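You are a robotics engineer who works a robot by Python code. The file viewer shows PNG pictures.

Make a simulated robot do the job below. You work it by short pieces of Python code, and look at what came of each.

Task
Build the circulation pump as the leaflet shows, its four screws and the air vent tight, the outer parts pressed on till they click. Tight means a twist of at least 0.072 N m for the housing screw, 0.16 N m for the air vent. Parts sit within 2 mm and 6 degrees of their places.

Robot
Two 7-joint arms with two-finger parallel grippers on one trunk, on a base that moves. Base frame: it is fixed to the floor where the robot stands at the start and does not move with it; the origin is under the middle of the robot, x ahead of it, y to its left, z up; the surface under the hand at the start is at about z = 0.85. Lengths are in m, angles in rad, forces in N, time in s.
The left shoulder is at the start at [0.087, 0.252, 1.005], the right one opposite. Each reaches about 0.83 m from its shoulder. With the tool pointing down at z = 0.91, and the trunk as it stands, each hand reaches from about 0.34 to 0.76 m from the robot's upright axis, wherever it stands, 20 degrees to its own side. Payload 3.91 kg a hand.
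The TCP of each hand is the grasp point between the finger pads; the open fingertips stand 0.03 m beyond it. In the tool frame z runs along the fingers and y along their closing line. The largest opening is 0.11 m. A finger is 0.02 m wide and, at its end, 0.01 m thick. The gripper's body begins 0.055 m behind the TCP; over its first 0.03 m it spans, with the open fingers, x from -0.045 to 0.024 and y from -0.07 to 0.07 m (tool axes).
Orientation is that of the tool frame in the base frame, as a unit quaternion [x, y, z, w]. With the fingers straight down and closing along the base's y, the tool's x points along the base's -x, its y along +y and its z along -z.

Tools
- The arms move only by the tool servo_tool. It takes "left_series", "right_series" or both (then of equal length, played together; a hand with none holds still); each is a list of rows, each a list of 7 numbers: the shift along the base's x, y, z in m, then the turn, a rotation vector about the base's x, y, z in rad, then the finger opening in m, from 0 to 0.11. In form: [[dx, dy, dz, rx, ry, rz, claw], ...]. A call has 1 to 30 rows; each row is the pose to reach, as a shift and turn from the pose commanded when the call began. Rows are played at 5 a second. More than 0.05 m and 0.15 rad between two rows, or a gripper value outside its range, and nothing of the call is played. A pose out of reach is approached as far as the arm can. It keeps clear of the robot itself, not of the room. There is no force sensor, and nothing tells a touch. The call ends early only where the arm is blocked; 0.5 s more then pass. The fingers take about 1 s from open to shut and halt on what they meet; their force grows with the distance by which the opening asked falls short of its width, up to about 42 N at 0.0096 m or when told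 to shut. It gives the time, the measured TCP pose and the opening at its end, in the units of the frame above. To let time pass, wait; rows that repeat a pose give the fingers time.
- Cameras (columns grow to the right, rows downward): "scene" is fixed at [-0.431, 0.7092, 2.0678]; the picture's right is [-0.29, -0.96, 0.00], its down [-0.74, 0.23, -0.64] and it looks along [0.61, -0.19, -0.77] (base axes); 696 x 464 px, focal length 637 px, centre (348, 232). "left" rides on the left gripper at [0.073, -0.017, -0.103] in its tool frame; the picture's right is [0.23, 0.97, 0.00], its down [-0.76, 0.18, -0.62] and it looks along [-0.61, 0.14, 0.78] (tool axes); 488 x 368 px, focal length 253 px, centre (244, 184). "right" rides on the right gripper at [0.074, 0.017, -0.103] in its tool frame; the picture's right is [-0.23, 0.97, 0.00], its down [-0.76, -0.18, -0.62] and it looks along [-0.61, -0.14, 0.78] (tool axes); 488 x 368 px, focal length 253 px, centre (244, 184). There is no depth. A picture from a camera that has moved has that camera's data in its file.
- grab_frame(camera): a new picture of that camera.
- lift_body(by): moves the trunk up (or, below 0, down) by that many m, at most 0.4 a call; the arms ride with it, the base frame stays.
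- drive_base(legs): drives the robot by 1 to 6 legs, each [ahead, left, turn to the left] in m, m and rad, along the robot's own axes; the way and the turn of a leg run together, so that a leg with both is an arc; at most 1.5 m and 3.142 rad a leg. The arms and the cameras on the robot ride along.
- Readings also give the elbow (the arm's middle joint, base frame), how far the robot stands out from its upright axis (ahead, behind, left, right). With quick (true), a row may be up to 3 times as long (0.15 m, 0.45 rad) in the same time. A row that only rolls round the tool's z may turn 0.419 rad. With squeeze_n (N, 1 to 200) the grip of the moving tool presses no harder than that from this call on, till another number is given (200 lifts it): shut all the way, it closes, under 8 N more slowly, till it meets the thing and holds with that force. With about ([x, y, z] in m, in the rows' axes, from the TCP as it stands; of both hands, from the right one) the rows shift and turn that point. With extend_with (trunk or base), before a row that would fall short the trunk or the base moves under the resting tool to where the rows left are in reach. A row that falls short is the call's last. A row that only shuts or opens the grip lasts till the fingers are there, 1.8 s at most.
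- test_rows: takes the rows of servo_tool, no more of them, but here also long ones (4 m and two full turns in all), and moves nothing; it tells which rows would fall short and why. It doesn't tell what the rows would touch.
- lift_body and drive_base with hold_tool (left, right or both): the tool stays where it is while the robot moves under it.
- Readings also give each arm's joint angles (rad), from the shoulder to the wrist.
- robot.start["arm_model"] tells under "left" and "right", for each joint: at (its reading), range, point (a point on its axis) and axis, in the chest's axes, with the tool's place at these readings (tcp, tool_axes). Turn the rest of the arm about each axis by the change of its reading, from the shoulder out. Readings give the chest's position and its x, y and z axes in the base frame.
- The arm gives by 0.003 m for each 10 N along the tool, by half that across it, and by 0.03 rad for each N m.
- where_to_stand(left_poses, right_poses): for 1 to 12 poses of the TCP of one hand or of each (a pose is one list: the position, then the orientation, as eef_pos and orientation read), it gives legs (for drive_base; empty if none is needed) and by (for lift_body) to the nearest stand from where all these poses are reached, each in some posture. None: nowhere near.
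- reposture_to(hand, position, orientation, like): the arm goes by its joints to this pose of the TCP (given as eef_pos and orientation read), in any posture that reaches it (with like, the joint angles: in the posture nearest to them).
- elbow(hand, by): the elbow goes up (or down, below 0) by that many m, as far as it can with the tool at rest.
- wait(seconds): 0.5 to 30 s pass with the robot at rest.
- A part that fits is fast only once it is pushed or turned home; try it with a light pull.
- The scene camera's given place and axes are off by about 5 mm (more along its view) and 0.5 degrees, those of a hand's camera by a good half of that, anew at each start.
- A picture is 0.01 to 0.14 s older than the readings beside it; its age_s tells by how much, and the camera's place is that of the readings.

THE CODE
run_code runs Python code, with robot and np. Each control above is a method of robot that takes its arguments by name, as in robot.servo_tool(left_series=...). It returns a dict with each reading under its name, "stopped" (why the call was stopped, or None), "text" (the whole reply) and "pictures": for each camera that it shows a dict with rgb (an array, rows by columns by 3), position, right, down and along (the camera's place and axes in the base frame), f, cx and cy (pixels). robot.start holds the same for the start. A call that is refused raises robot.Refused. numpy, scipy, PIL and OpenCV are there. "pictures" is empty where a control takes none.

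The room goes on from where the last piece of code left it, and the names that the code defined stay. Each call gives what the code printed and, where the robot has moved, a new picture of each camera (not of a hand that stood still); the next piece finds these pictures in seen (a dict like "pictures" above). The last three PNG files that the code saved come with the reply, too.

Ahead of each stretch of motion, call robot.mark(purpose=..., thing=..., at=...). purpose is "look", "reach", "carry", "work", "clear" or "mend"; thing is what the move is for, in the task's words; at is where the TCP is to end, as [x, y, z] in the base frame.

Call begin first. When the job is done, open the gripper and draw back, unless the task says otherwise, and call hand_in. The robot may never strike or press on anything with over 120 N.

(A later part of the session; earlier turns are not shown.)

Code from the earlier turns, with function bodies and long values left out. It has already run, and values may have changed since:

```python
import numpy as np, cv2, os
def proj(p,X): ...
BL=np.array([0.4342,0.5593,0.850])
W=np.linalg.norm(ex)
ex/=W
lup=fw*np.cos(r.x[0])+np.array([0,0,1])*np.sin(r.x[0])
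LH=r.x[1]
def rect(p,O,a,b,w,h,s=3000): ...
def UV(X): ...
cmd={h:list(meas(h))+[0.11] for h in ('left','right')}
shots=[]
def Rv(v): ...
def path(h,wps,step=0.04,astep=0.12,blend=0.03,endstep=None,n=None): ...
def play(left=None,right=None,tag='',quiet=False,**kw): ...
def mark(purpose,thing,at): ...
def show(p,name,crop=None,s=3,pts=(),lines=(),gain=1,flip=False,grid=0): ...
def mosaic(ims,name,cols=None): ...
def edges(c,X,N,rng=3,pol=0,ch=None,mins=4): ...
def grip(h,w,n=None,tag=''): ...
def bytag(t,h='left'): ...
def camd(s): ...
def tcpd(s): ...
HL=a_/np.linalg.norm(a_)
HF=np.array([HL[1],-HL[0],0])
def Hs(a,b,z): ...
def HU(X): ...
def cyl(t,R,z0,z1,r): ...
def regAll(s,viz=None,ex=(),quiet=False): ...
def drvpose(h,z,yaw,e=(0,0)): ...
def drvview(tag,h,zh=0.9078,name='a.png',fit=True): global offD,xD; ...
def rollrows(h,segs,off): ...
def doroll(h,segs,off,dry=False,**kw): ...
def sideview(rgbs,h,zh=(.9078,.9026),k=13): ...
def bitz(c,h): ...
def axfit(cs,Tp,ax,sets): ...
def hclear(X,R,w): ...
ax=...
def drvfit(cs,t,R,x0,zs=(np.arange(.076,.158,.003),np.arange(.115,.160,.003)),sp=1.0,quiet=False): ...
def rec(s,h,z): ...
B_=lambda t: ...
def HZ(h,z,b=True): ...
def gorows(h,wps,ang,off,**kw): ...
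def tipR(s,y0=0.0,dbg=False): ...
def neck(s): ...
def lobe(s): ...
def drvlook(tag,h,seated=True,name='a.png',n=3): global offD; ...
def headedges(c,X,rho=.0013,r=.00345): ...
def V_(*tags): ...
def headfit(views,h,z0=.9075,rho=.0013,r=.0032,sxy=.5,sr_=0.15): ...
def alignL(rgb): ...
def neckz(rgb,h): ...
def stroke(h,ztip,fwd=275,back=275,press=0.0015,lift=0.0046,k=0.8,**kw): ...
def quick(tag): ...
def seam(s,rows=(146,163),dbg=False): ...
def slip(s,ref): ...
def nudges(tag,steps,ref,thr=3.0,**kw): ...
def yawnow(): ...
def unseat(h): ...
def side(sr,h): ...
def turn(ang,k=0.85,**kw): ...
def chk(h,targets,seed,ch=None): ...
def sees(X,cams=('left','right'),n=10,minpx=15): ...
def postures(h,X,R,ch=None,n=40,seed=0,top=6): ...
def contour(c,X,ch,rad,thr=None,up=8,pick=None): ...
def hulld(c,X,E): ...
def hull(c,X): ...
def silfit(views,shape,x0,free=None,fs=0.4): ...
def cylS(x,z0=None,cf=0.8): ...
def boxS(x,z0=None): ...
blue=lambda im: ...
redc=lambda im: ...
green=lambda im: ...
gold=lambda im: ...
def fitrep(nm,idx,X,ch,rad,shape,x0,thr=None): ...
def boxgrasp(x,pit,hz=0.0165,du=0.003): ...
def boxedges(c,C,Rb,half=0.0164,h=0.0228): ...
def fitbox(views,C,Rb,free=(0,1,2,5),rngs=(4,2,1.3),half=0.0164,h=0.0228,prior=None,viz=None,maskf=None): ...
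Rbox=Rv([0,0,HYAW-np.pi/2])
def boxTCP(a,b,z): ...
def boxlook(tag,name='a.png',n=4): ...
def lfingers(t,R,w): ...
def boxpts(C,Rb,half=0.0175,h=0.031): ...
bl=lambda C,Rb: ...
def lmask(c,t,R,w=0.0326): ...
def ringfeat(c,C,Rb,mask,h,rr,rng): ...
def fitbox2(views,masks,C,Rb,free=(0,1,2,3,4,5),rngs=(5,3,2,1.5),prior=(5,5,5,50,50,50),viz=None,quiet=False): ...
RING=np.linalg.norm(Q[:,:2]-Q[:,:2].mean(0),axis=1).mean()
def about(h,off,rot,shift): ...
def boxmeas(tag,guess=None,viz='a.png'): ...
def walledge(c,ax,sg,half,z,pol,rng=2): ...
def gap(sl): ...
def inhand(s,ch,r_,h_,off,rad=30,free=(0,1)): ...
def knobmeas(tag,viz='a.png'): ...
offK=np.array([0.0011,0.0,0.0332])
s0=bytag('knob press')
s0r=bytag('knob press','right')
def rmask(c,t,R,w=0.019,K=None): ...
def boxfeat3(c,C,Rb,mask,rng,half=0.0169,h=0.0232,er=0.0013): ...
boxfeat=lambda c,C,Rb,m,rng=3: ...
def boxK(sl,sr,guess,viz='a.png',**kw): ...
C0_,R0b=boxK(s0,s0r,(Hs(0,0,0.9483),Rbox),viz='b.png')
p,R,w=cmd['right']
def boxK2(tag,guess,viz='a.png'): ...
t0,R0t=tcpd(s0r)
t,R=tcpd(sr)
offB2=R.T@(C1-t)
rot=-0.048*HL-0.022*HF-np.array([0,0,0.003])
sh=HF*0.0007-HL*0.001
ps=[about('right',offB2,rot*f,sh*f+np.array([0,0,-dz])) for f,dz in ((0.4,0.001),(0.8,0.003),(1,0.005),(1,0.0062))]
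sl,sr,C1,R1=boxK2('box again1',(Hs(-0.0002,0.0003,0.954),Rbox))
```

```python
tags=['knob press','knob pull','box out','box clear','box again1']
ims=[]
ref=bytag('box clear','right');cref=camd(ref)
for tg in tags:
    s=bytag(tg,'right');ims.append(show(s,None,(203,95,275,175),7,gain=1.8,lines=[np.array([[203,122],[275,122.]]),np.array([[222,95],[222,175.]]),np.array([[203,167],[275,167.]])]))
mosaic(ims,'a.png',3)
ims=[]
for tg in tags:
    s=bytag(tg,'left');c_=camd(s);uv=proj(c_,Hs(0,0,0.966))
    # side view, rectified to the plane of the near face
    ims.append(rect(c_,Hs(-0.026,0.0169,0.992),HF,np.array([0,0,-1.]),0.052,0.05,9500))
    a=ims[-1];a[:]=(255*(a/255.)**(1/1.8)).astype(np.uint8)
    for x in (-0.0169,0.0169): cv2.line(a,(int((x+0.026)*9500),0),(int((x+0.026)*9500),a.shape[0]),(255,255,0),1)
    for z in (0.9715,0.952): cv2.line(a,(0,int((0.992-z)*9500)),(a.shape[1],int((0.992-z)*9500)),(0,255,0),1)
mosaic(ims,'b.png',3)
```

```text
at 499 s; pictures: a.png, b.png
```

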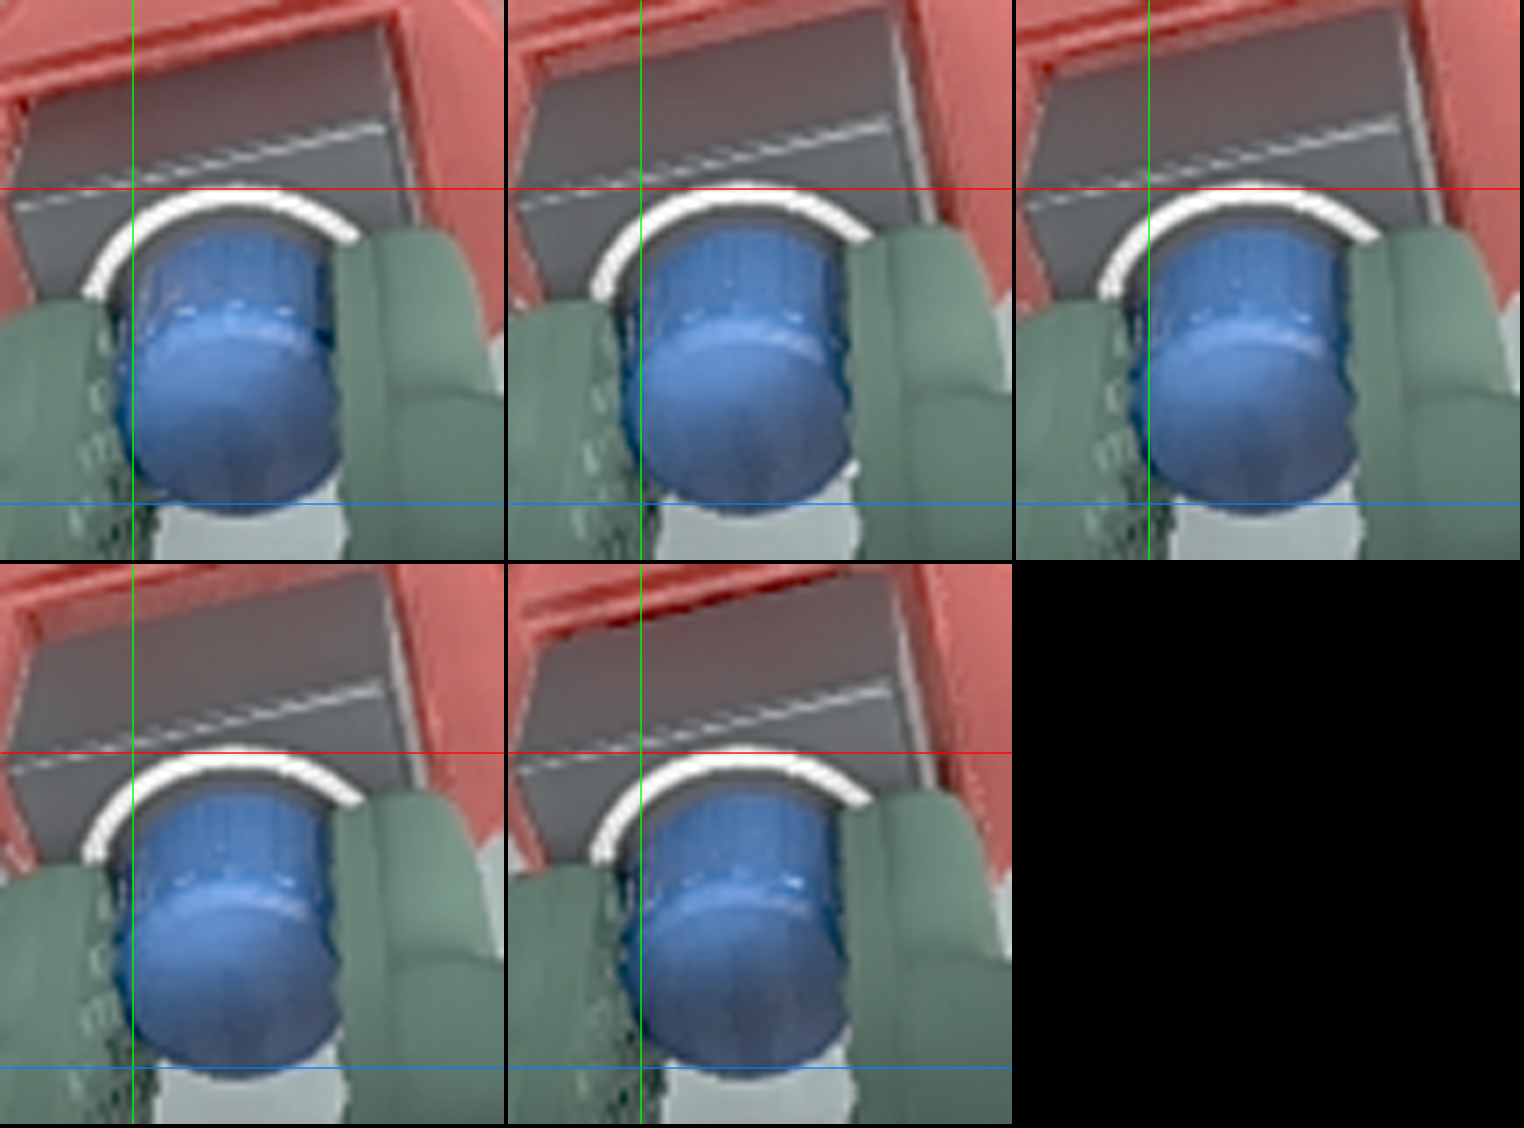

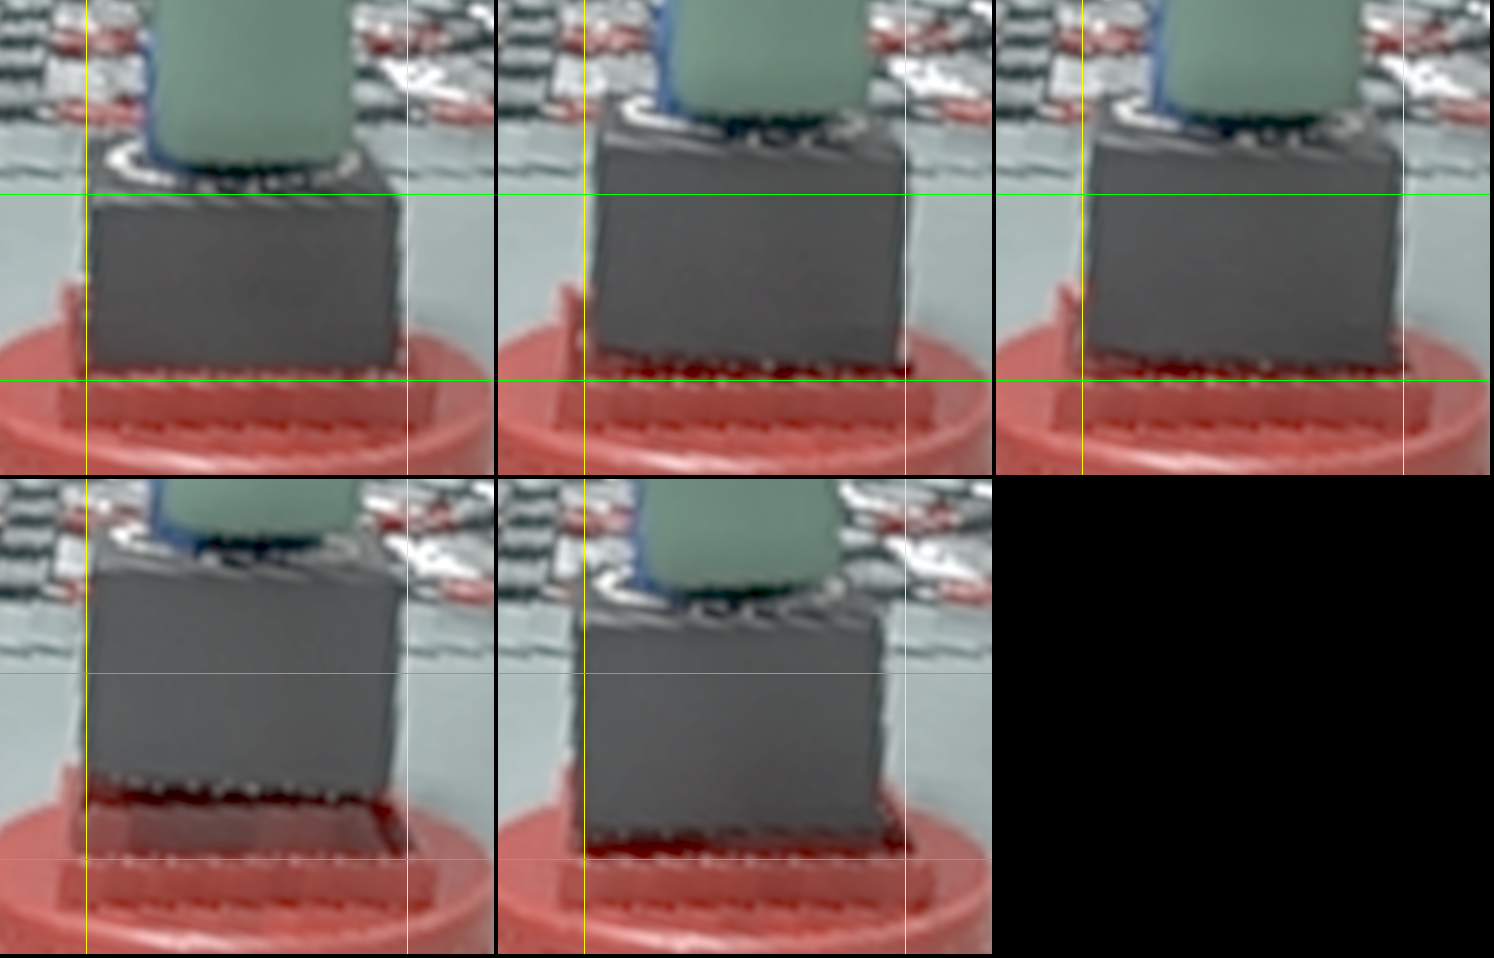

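```python
def sidev(tags,name='b.png',cols=3):
    ims=[]
    for tg in tags:
        c_=camd(bytag(tg,'left'));a=rect(c_,Hs(-0.026,0.0169,0.992),HF,np.array([0,0,-1.]),0.052,0.05,9500);a=(255*(a/255.)**(1/1.8)).astype(np.uint8)
        for x in (-0.0169,0.0169): cv2.line(a,(int((x+0.026)*9500),0),(int((x+0.026)*9500),a.shape[0]),(255,255,0),1)
        for z in (0.9715,0.952): cv2.line(a,(0,int((0.992-z)*9500)),(a.shape[1],int((0.992-z)*9500)),(0,255,0),1)
        ims.append(a)
    for tg in tags: ims.append(show(bytag(tg,'right'),None,(198,85,278,165),6,gain=1.8))
    mosaic(ims,name,len(tags))
def look2(tag):
    sl,sr=boxlook(tag,n=6);exb=[boxpts(Hs(0,0,.948),Rbox,h=0.045)]
    regAll(sr,ex=exb);regAll(sl,ex=exb,quiet=True);t,R=tcpd(sr)
    print('box bottom by hand',np.round(HU(t+R@offB2)*1e3,2),'ez',round((t-cmd['right'][0])[2]*1e3,2));return sl,sr
p,R,w=cmd['right']
ps=[(p+HF*0.0012*f+[0,0,-d],R,0.0) for f,d in ((0.6,0),(1,0.0005),(1,0.0015),(1,0.0027),(1,0.004),(1,0.005))]
r=play(right=ps)
sl,sr=look2('box again2');sidev(['knob press','box again1','box again2'])
```

```text
right t 500.5 uvz [0.4893 0.1778 1.008 ] err mm [-0.91  1.82  1.25] rot err [0.0026 0.0061 0.0005] w 0.0185 q [1.946, -0.056, -1.688, 1.765, -1.562, 1.459, -1.466]
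left box again2 TCP [0.4905 0.2906 1.0003] err mm [-0.51 -0.54  0.29] rot mrad [-3.2 -3.4 -2.2] w 0.0517
reg box again2 d [-0.09 -0.99 -0.9 ] [-0.82  0.82  1.54] sd [0.18 0.18 0.2 ] inl 183 / 222 med 0.25 TCP H [  -0.71    0.21 1006.73] tilt [-18.5 -43.  -11.1]
box bottom by hand [ -0.61   0.3  949.75] ez -0.02
at 501 s; pictures: scene, right, b.png
```

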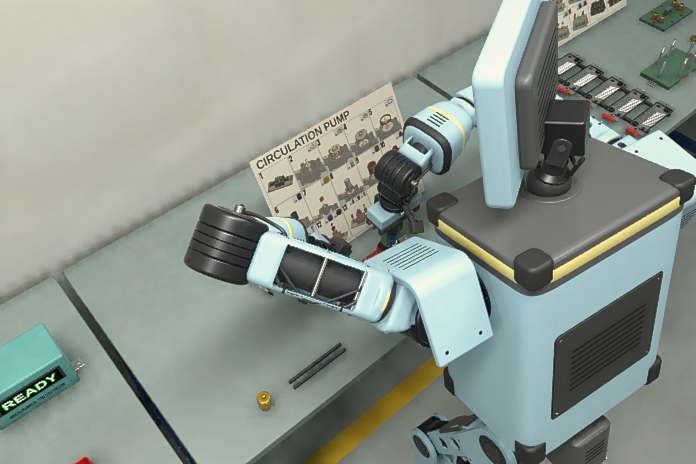

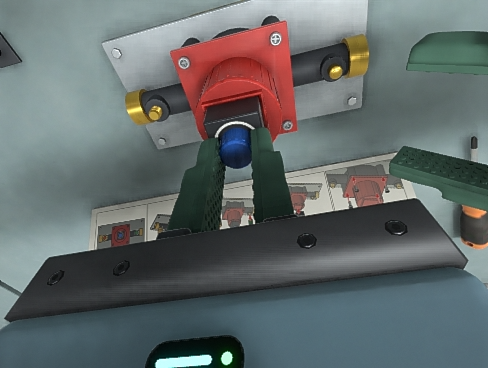

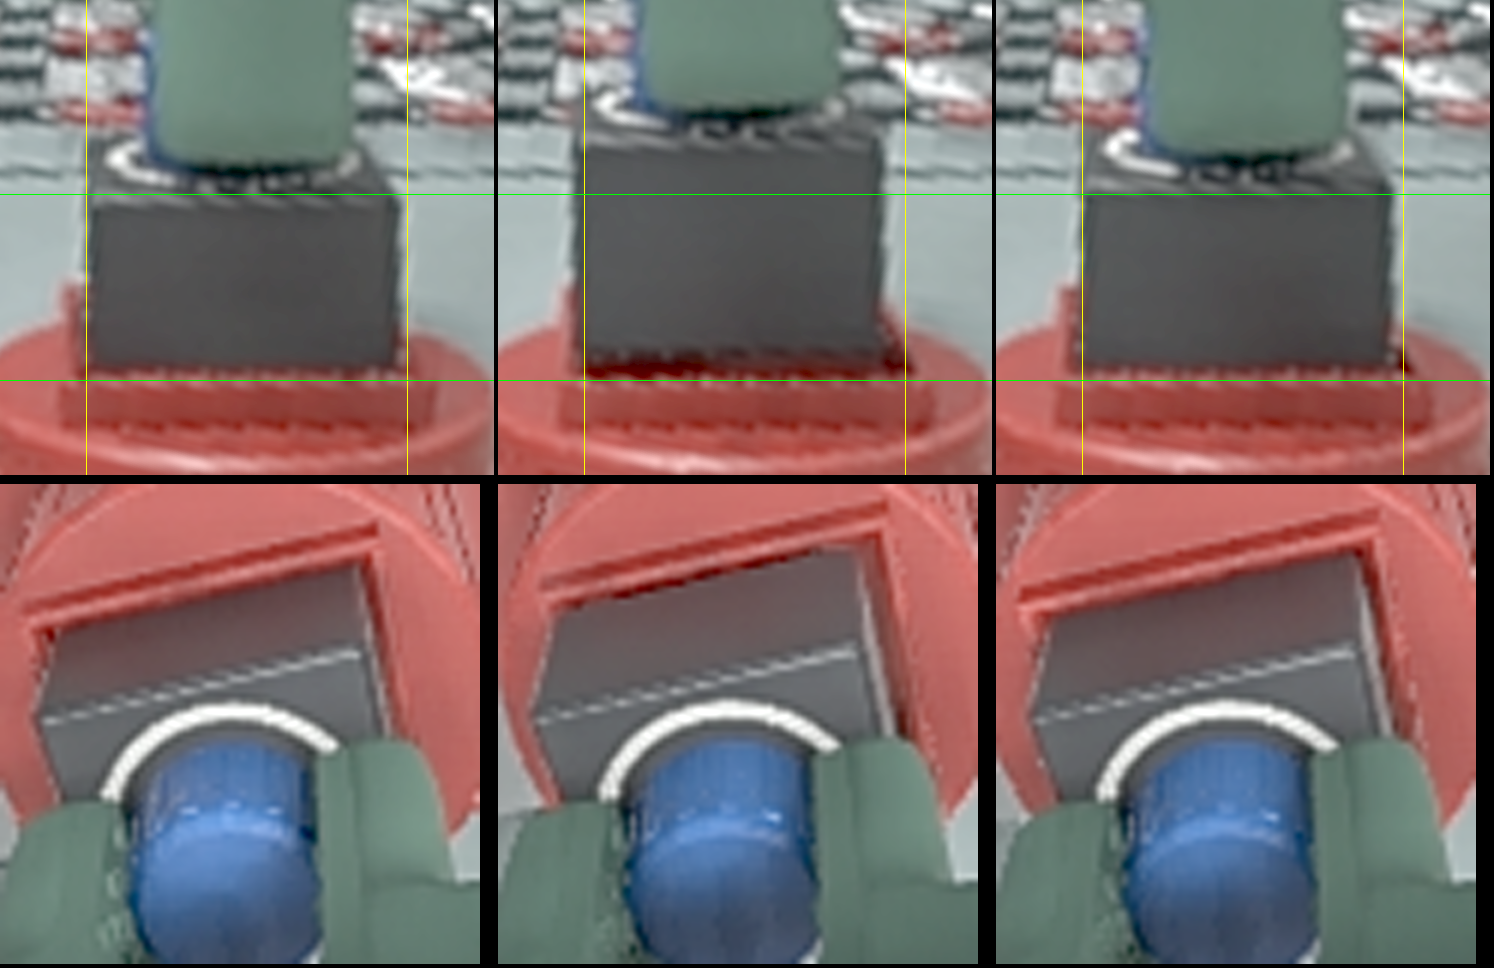

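```python
p,R,w=cmd['right'];pB0=p.copy()
ps=[(p+[0,0,-d]+HL*0.0003,R,0.0) for d in (0.001,0.003,0.006,0.009,0.012)]
mark('work','terminal box',ps[-1][0])
r=play(right=ps)
sl,sr=look2('box press2');sidev(['knob press','box again2','box press2'])
```

```text
right t 501.7 uvz [0.4896 0.1773 1.0062] err mm [-0.62  0.95 11.45] rot err [ 0.0062 -0.0013  0.0006] w 0.0185 q [1.943, -0.059, -1.693, 1.761, -1.571, 1.457, -1.466]
left box press2 TCP [0.4891 0.2907 0.9995] err mm [-1.93 -0.42 -0.45] rot mrad [-2.2 -4.1 -2.2] w 0.0517
reg box press2 d [-0.23 -1.07 -0.47] [-1.25  0.75  1.69] sd [0.17 0.17 0.17] inl 195 / 220 med 0.18 TCP H [  -0.33    0.29 1005.08] tilt [-19.1 -49.8 -10.7]
box bottom by hand [  0.16   0.34 948.11] ez 10.34
at 502 s; pictures: scene, b.png
```

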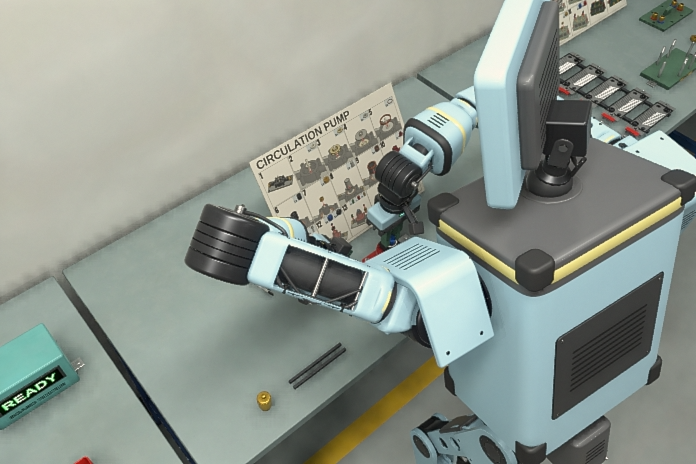

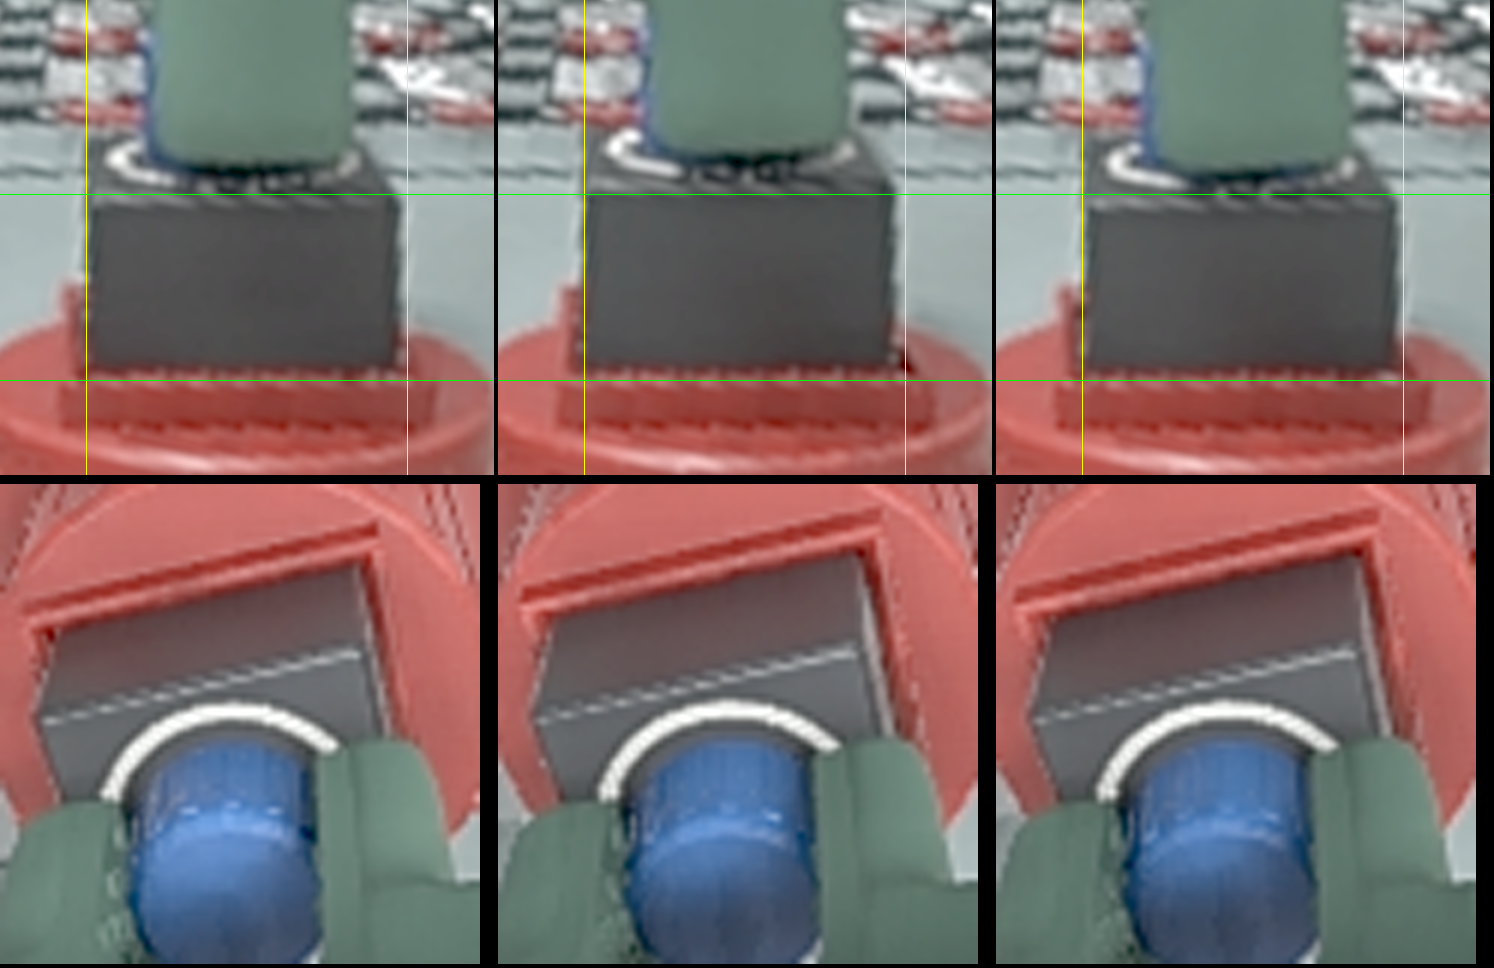

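```python
p,R,w=cmd['right'];pn=p+[0,0,0.0095]
r=play(right=[(p+(pn-p)*f,R,0.0) for f in (0.4,0.75,1.0)],quiet=True)
ps=[(pn+[0,0,d],R,0.0) for d in (0.0,0.0,0.0003,0.0015,0.0027,0.004,0.005)]
mark('work','terminal box',ps[-1][0])
r=play(right=ps,squeeze_n=2)
sl,sr=look2('box pull2');sidev(['knob pull','box press2','box pull2'])
```

```text
right t 504.5 uvz [0.4901 0.1767 1.0102] err mm [-0.19  0.43  0.95] rot err [ 0.0022 -0.0021  0.0025] w 0.0195 q [1.951, -0.058, -1.686, 1.766, -1.564, 1.463, -1.461]
left box pull2 TCP [0.4908 0.2907 0.9992] err mm [-0.24 -0.39 -0.78] rot mrad [-1.8 -5.3 -2.1] w 0.0517
reg box pull2 d [ 0.13 -0.34 -0.78] [-0.89  0.52  1.89] sd [0.19 0.17 0.17] inl 198 / 220 med 0.19 TCP H [  -0.74    0.53 1008.44] tilt [-21.6 -50.3 -10.2]
box bottom by hand [ -0.23   0.44 951.47] ez -0.81
at 505 s; pictures: scene, right, b.png
```

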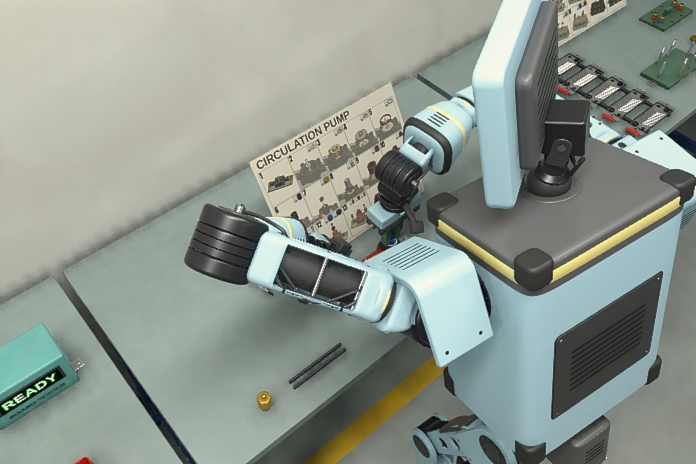

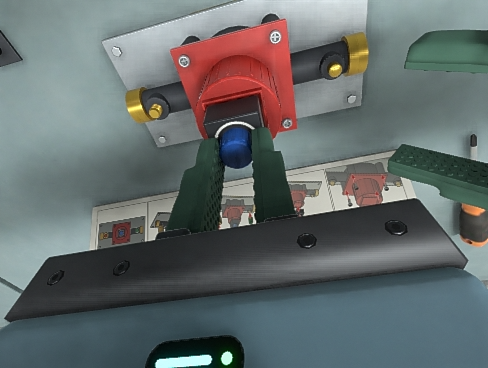

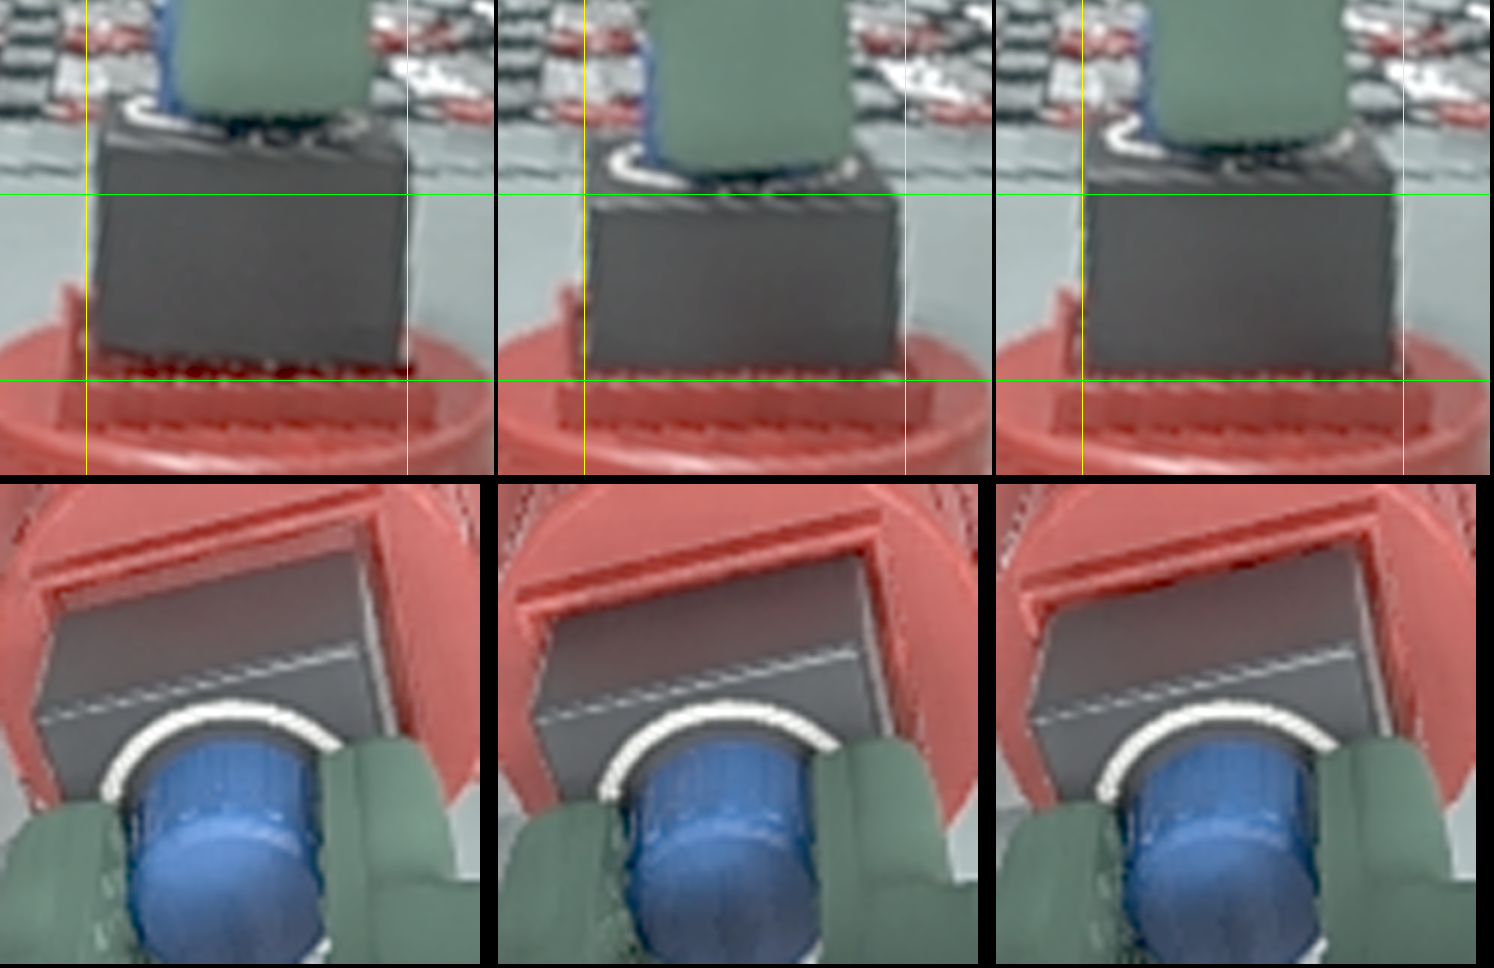

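```python
i0=[i for i,s in enumerate(shots) if s['tag']=='box pull' and s['cam']=='left'][-1]
for i in range(i0-12,i0+8): print(i,shots[i]['cam'],repr(shots[i]['tag']),shots[i].get('w'),np.round(HU(shots[i]['tcp'])*1e3,1) if shots[i]['cam']!='scene' else '')
print([k for k in seen])
```

```text
249 left 'box pre' 0.0558 [362.3 391.3 924.7]
250 right 'knob wait' 0.0189 [   0.9  -84.3 1019.9]
251 left 'box at' 0.0509 [386.9 409.9 891.4]
252 left 'box gripped' 0.0326 [386.9 409.8 891.3]
253 left 'box over' 0.0326 [ -0.6  17.4 995.3]
254 right 'box over' 0.0189 [   1.   -84.5 1019.9]
255 left 'box in1' 0.0326 [ -0.4  18.5 991.5]
256 right 'box in1' 0.0189 [   0.7  -84.6 1020. ]
257 left 'box in2' 0.0326 [ -0.5  19.5 991.8]
258 right 'box in2' 0.0189 [   2.2  -85.3 1020.1]
259 left 'box in3' 0.0326 [ -0.4  19.6 991.6]
260 right 'box in3' 0.0189 [   0.6  -85.3 1020.4]
261 left 'box pull' 0.0339 [  0.6  18.5 994.7]
262 right 'box pull' 0.0189 [   3.3  -84.2 1020.9]
263 left 'knob over' 0.0517 [ -0.4 115.4 999.6]
264 right 'knob over' 0.0189 [  -2.3   -0.9 1016.4]
265 left 'knob over2' 0.0517 [ -0.4 115.3 999.6]
266 right 'knob over2' 0.0189 [   1.8    1.3 1015.6]
267 left 'knob in1' 0.0517 [ -0.5 115.1 999.7]
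268 right 'knob in1' 0.0189 [   1.1    0.5 1007.1]
['scene', 'right', 'left']
at 505 s; pictures: none, as the robot has not moved
```

```python
p,R,w=cmd['right']
mark('mend','terminal box',p+[0,0,0.003])
r=grip('right',0.0,42)
up=path('right',[(p+[0,0,0.032],None,None)],step=0.012,endstep=0.006)
r=play(right=up)
sl,sr=look2('box high')
cl=camd(sl);ul=proj(cl,Hs(0,0,0.975));cr=camd(sr);ur=proj(cr,Hs(0,0,0.965))
mosaic([show(cl,None,(ul[0]-42,ul[1]-48,ul[0]+42,ul[1]+42),9,gain=1.8),show(cr,None,(ur[0]-45,ur[1]-45,ur[0]+45,ur[1]+55),8,gain=1.6)],'a.png')
ims=[]
for i,s in enumerate(shots):
    if s['cam']=='left' and s['tag'] in ('box high','ho back'):
        c_=camd(s)
        print(i,s['tag'])
print(W,LH,UV(BL),ex,lup)
```

```text
right t 505.0 uvz [0.4901 0.1767 1.0102] err mm [-0.19  0.43  0.95] rot err [ 0.0022 -0.0021  0.0025] w 0.0189 q [1.951, -0.058, -1.686, 1.766, -1.564, 1.463, -1.461]
right t 506.3 uvz [0.4894 0.1787 1.0409] err mm [-0.86  2.37 -0.35] rot err [ 0.0022 -0.0021  0.0025] w 0.0187 q [1.995, -0.054, -1.632, 1.765, -1.511, 1.506, -1.47]
left box high TCP [0.4908 0.2908 0.999 ] err mm [-0.27 -0.32 -1.04] rot mrad [-1.8 -4.  -3.1] w 0.0517
reg box high d [ 0.3  -0.5  -0.47] [-0.95  0.16  1.86] sd [0.21 0.2  0.2 ] inl 208 / 225 med 0.15 TCP H [  -0.23    1.28 1039.24] tilt [-21.9 -50.5 -10.2]
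box bottom by hand [  0.3    1.18 982.27] ez -2.0
238 ho back
285 box high
0.41843434371475774 0.29912824029509294 [0.6241 0.3345 0.85  ] [ 0.4065 -0.9136  0.    ] [0.4597 0.2046 0.8642]
at 506 s; pictures: scene, right, a.png
```

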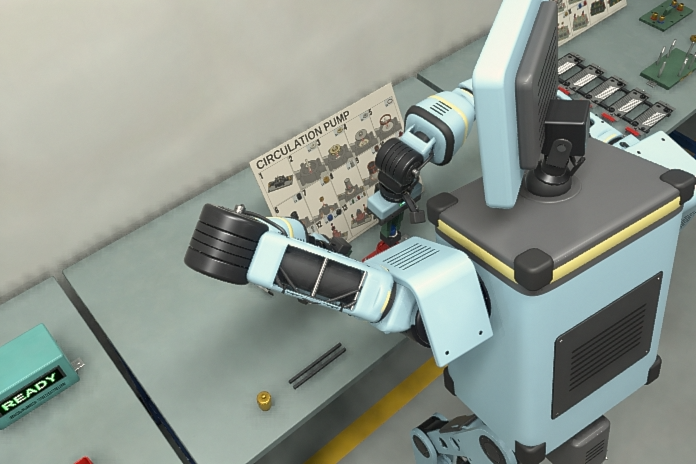

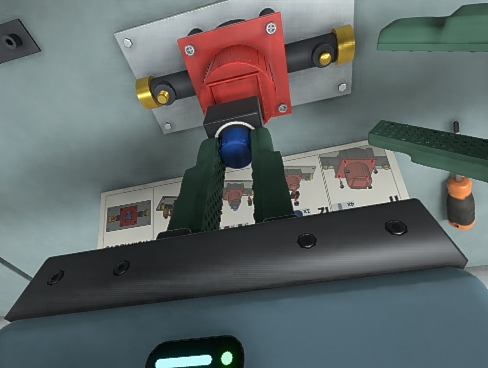

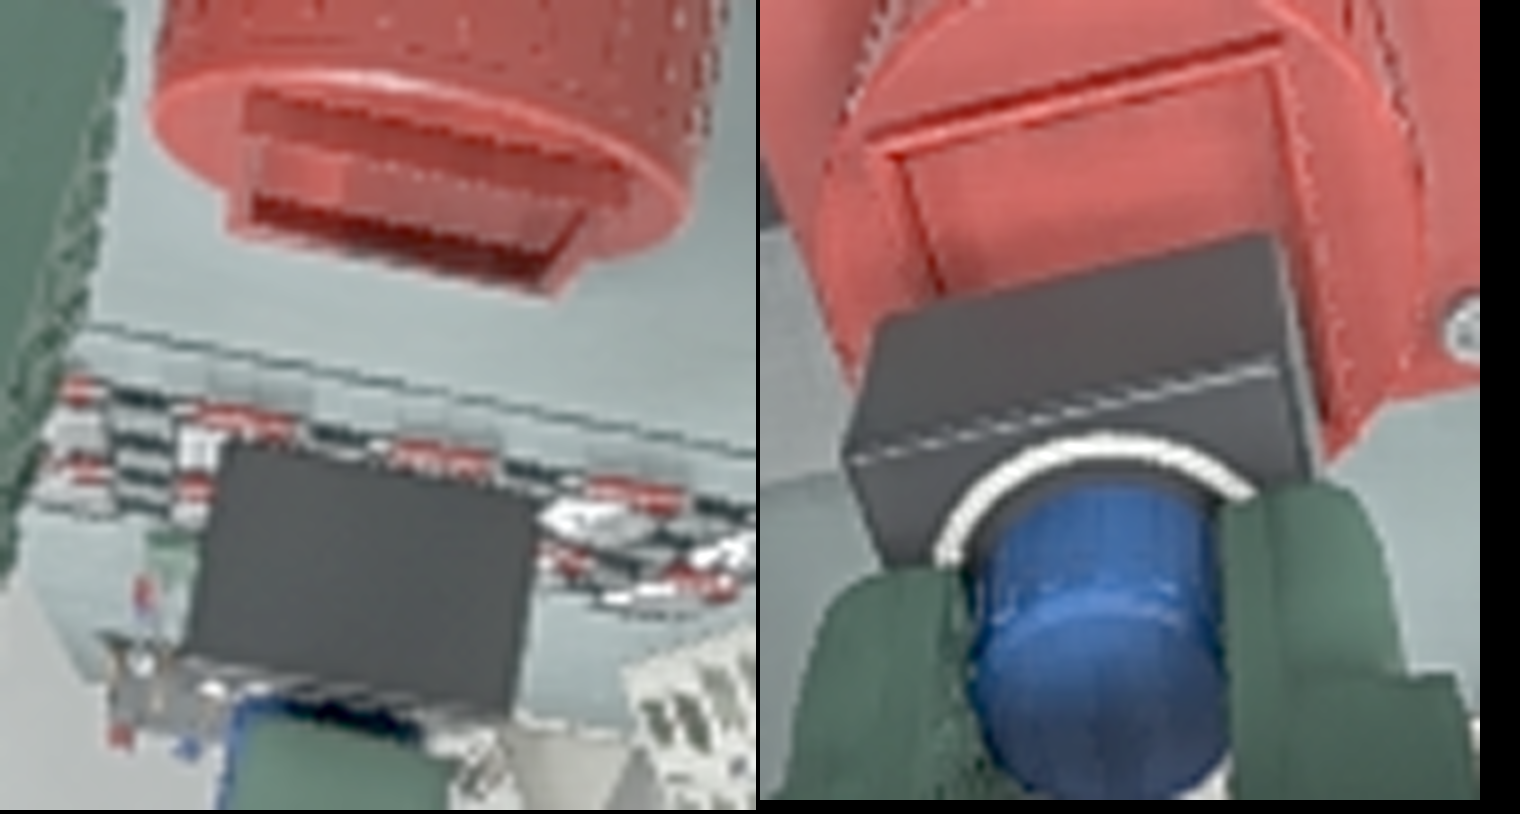

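```python
def zprof(tg,b,z0,z1,a0=-0.011,a1=0.011,ch=None):
    c_=camd(bytag(tg,'left'));a=rect(dict(c_,rgb=c_['rgb'].astype(np.float32)),Hs(a0,b,z1),HF,np.array([0,0,-1.]),a1-a0,z1-z0,10000).mean(1)
    return z1-np.arange(len(a))/10000,a
import matplotlib
matplotlib.use('Agg');import matplotlib.pyplot as plt
fig,ax=plt.subplots(4,1,figsize=(14,11))
for k,tg in enumerate(('box high','box clear','box press2','knob press')):
    z,a=zprof(tg,0.0169,0.940,1.012)
    for j,c_ in enumerate('rgb'): ax[k].plot(z*1e3,a[:,j],c_)
    ax[k].set_title(tg);ax[k].set_xticks(np.arange(940,1013,2));ax[k].grid()
plt.tight_layout();plt.savefig('a.png',dpi=100);plt.close()
```

```text
Traceback (most recent call last):
  File "code259", line 5, in <module>
    import matplotlib
ModuleNotFoundError: No module named 'matplotlib'
at 506 s; pictures: none, as the robot has not moved
```

```python
P12=BL+ex*W*0.3+lup*0.05
for o in sees(P12,n=8): print(o)
best=sees(P12,n=40)
ims=[]
for i in [o[1] for o in best[:4]]:
    c_=camd(shots[i]);ims.append(rect(c_,BL+ex*W*0.19+lup*0.098,ex,-lup,W*0.22,0.095,8000))
mosaic(ims,'b.png',2)
```

```text
(np.float64(0.283), 56, 'left', 'can over', [161, 116], [0.52, 0.27, 1.14])
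(np.float64(0.283), 57, 'left', 'blocked', [161, 116], [0.52, 0.27, 1.14])
(np.float64(0.297), 285, 'left', 'box high', [411, 108], [0.48, 0.41, 1.02])
(np.float64(0.298), 263, 'left', 'knob over', [410, 107], [0.48, 0.41, 1.02])
(np.float64(0.298), 265, 'left', 'knob over2', [410, 107], [0.48, 0.41, 1.02])
(np.float64(0.298), 267, 'left', 'knob in1', [411, 107], [0.48, 0.41, 1.02])
(np.float64(0.298), 283, 'left', 'box pull2', [411, 107], [0.48, 0.41, 1.02])
(np.float64(0.3), 269, 'left', 'knob press', [412, 108], [0.47, 0.42, 1.02])
at 506 s; pictures: b.png
```

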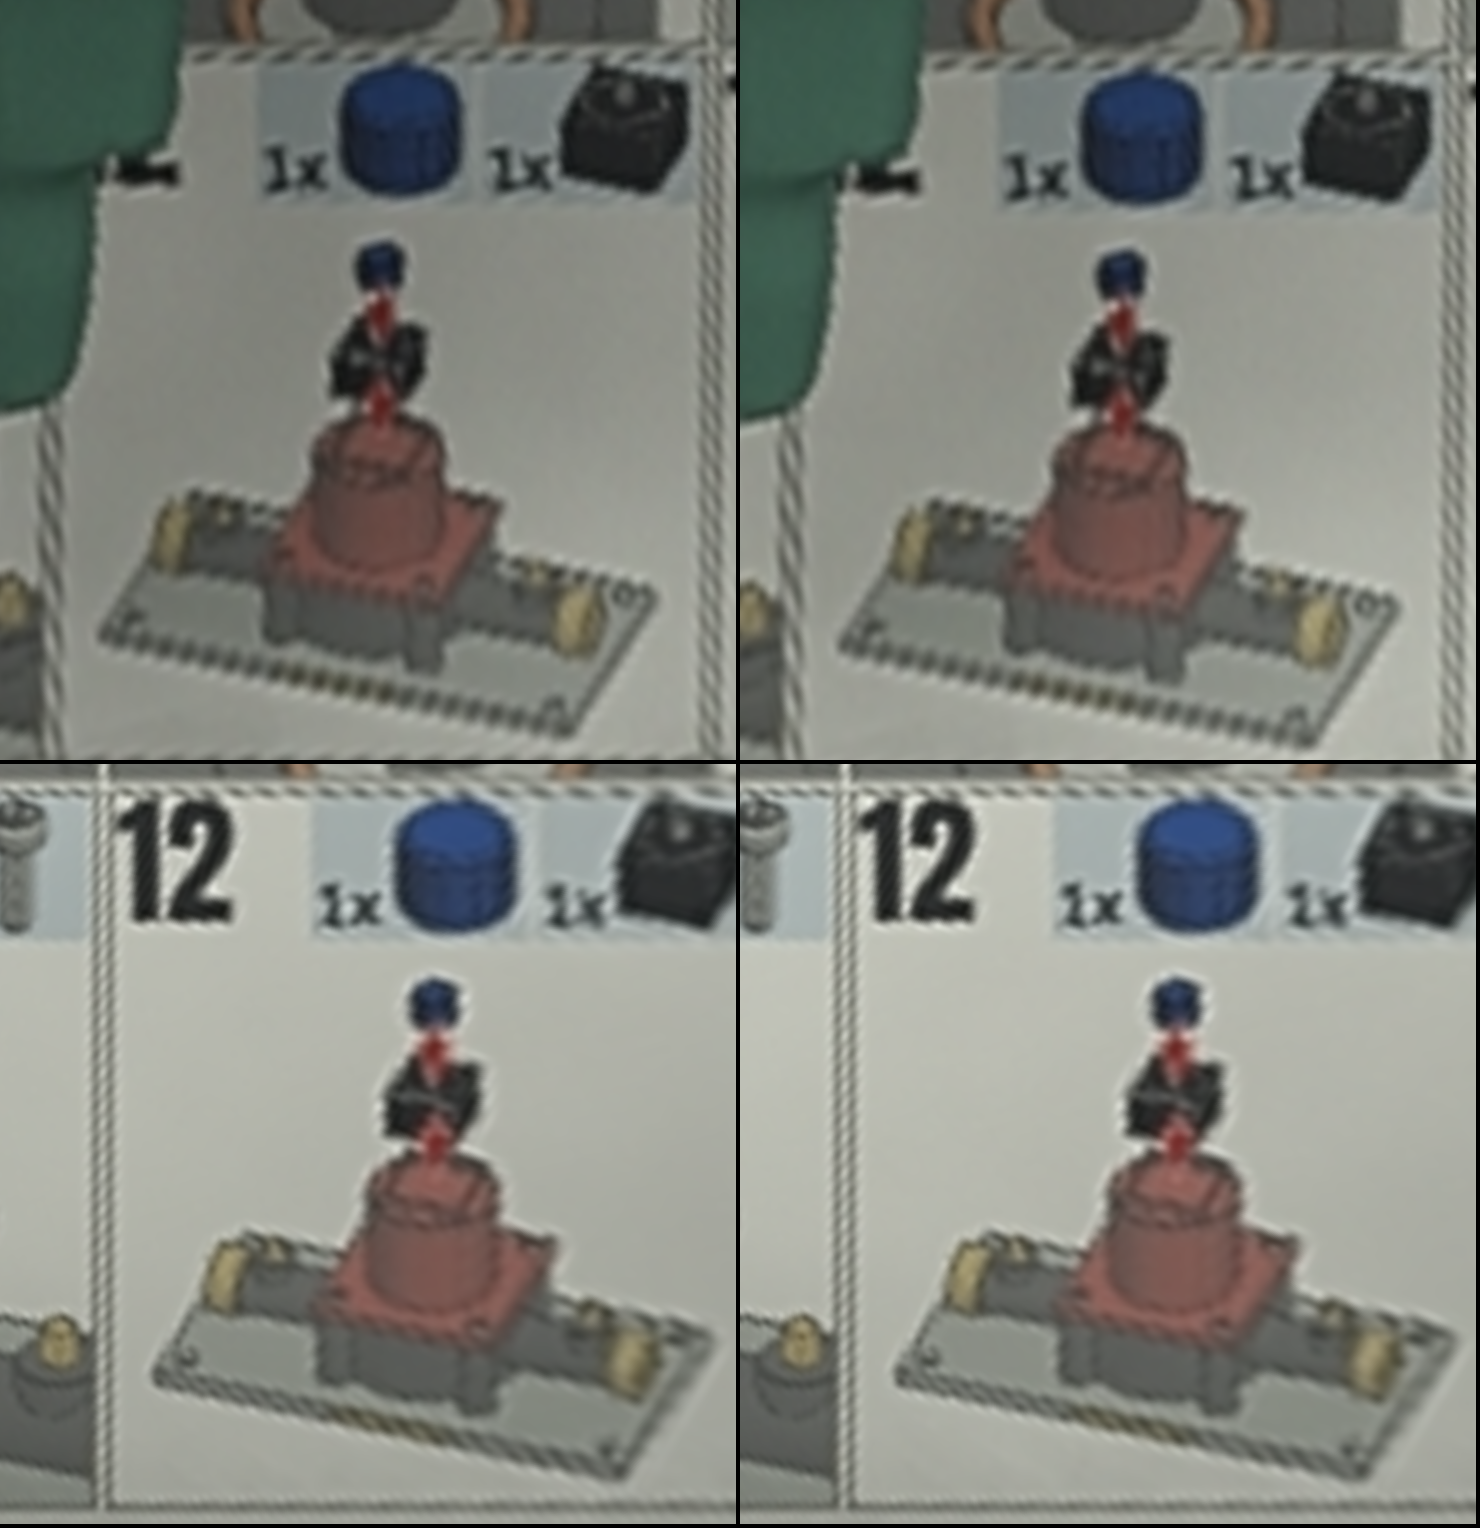

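```python
def plot(curves,x0,x1,W_=1450,H_=250,title='',step=2):
    a=np.full((H_,W_,3),255,np.uint8)
    for x in range(int(x0),int(x1)+1):
        X=int((x-x0)/(x1-x0)*W_);cv2.line(a,(X,0),(X,H_),(225,225,225),1)
        if x%step==0: cv2.putText(a,str(x),(X-13,H_-4),0,0.36,(0,0,0),1)
    for xs,ys,col in curves: cv2.polylines(a,[np.round(np.c_[(xs-x0)/(x1-x0)*W_,H_-14-ys/200*(H_-20)]*16).astype(np.int32)],False,col,1,cv2.LINE_AA,4)
    cv2.putText(a,title,(5,14),0,0.5,(0,0,0),1);return a
ims=[]
for tg in ('box high','box clear','box press2','knob press'):
    z,a=zprof(tg,0.0169,0.940,1.012);ims.append(plot([(z*1e3,a[:,j],c_) for j,c_ in enumerate(((255,0,0),(0,160,0),(0,0,255)))],940,1012,title=tg))
mosaic(ims,'a.png',1)
```

```text
at 506 s; pictures: a.png
```

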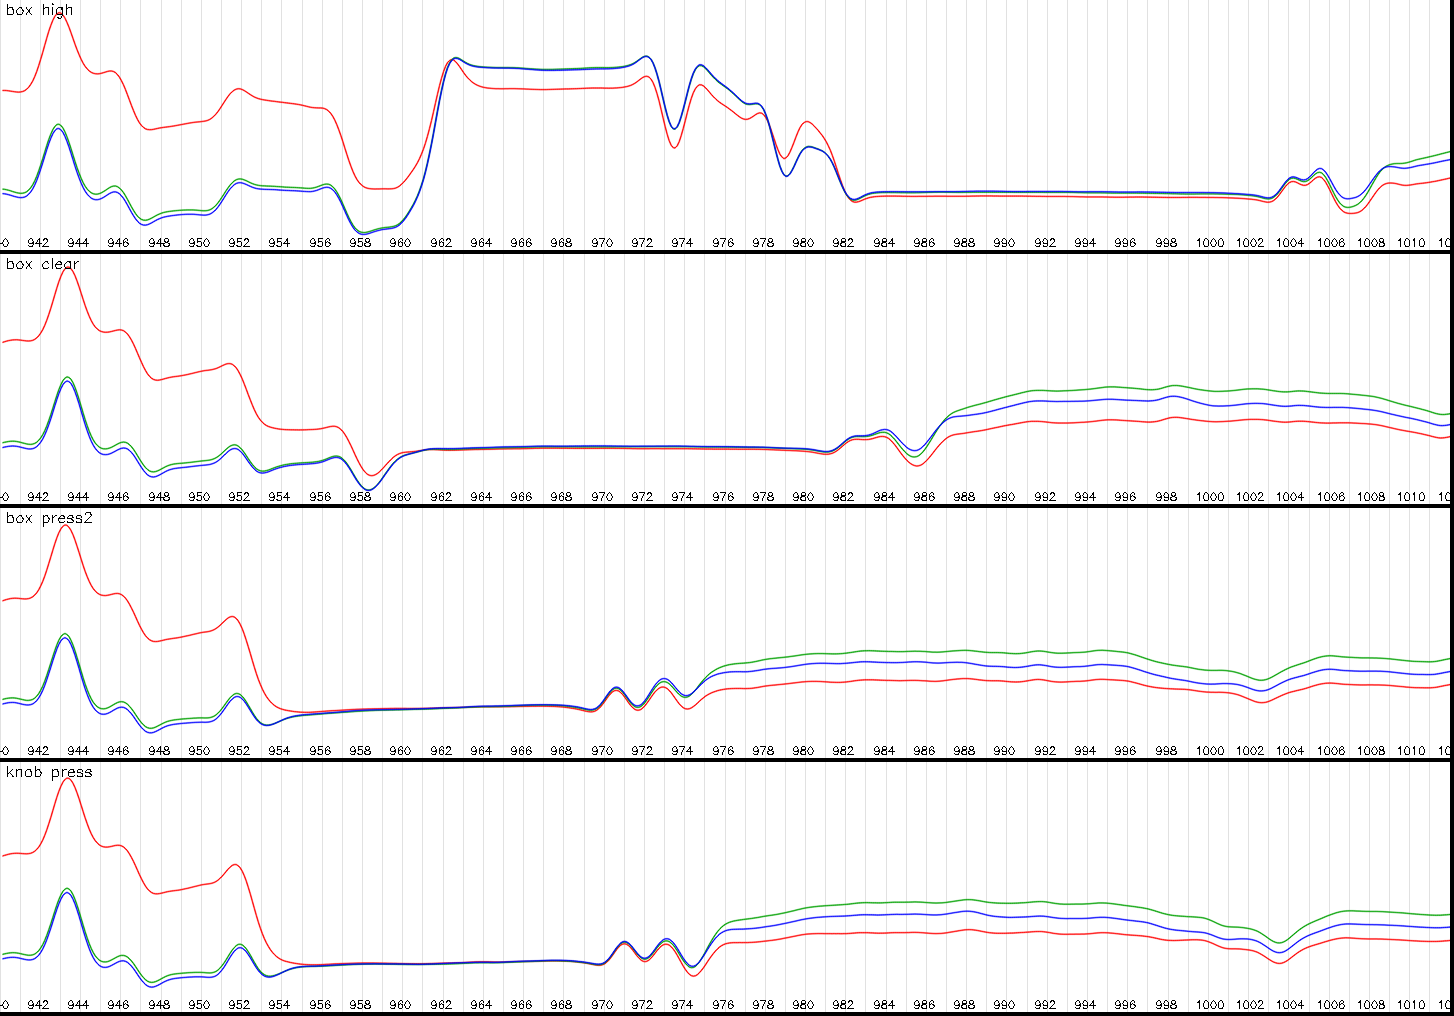

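```python
Xn=pB0+HL*0.0002+[0,0,0.005]
ps=path('right',[(Xn,None,None)],step=0.012,endstep=0.002)
mark('mend','terminal box',Xn)
r=play(right=ps)
sl,sr=look2('box again3');sidev(['box again2','box press2','box again3'])
```

```text
right t 508.0 uvz [0.4902 0.1775 1.0107] err mm [-0.09  1.25 -1.05] rot err [ 0.0022 -0.0021  0.0025] w 0.0187 q [1.974, -0.058, -1.689, 1.768, -1.548, 1.456, -1.463]
left box again3 TCP [0.4908 0.2908 0.9991] err mm [-0.21 -0.29 -0.9 ] rot mrad [-1.7 -5.2 -2.2] w 0.0517
reg box again3 d [ 0.1  -1.05 -0.02] [-1.42  0.61  1.69] sd [0.19 0.17 0.18] inl 193 / 221 med 0.19 TCP H [   0.17    0.3  1010.32] tilt [-22.  -49.8 -10. ]
box bottom by hand [  0.66   0.2  953.35] ez -1.43
at 508 s; pictures: scene, right, b.png
```

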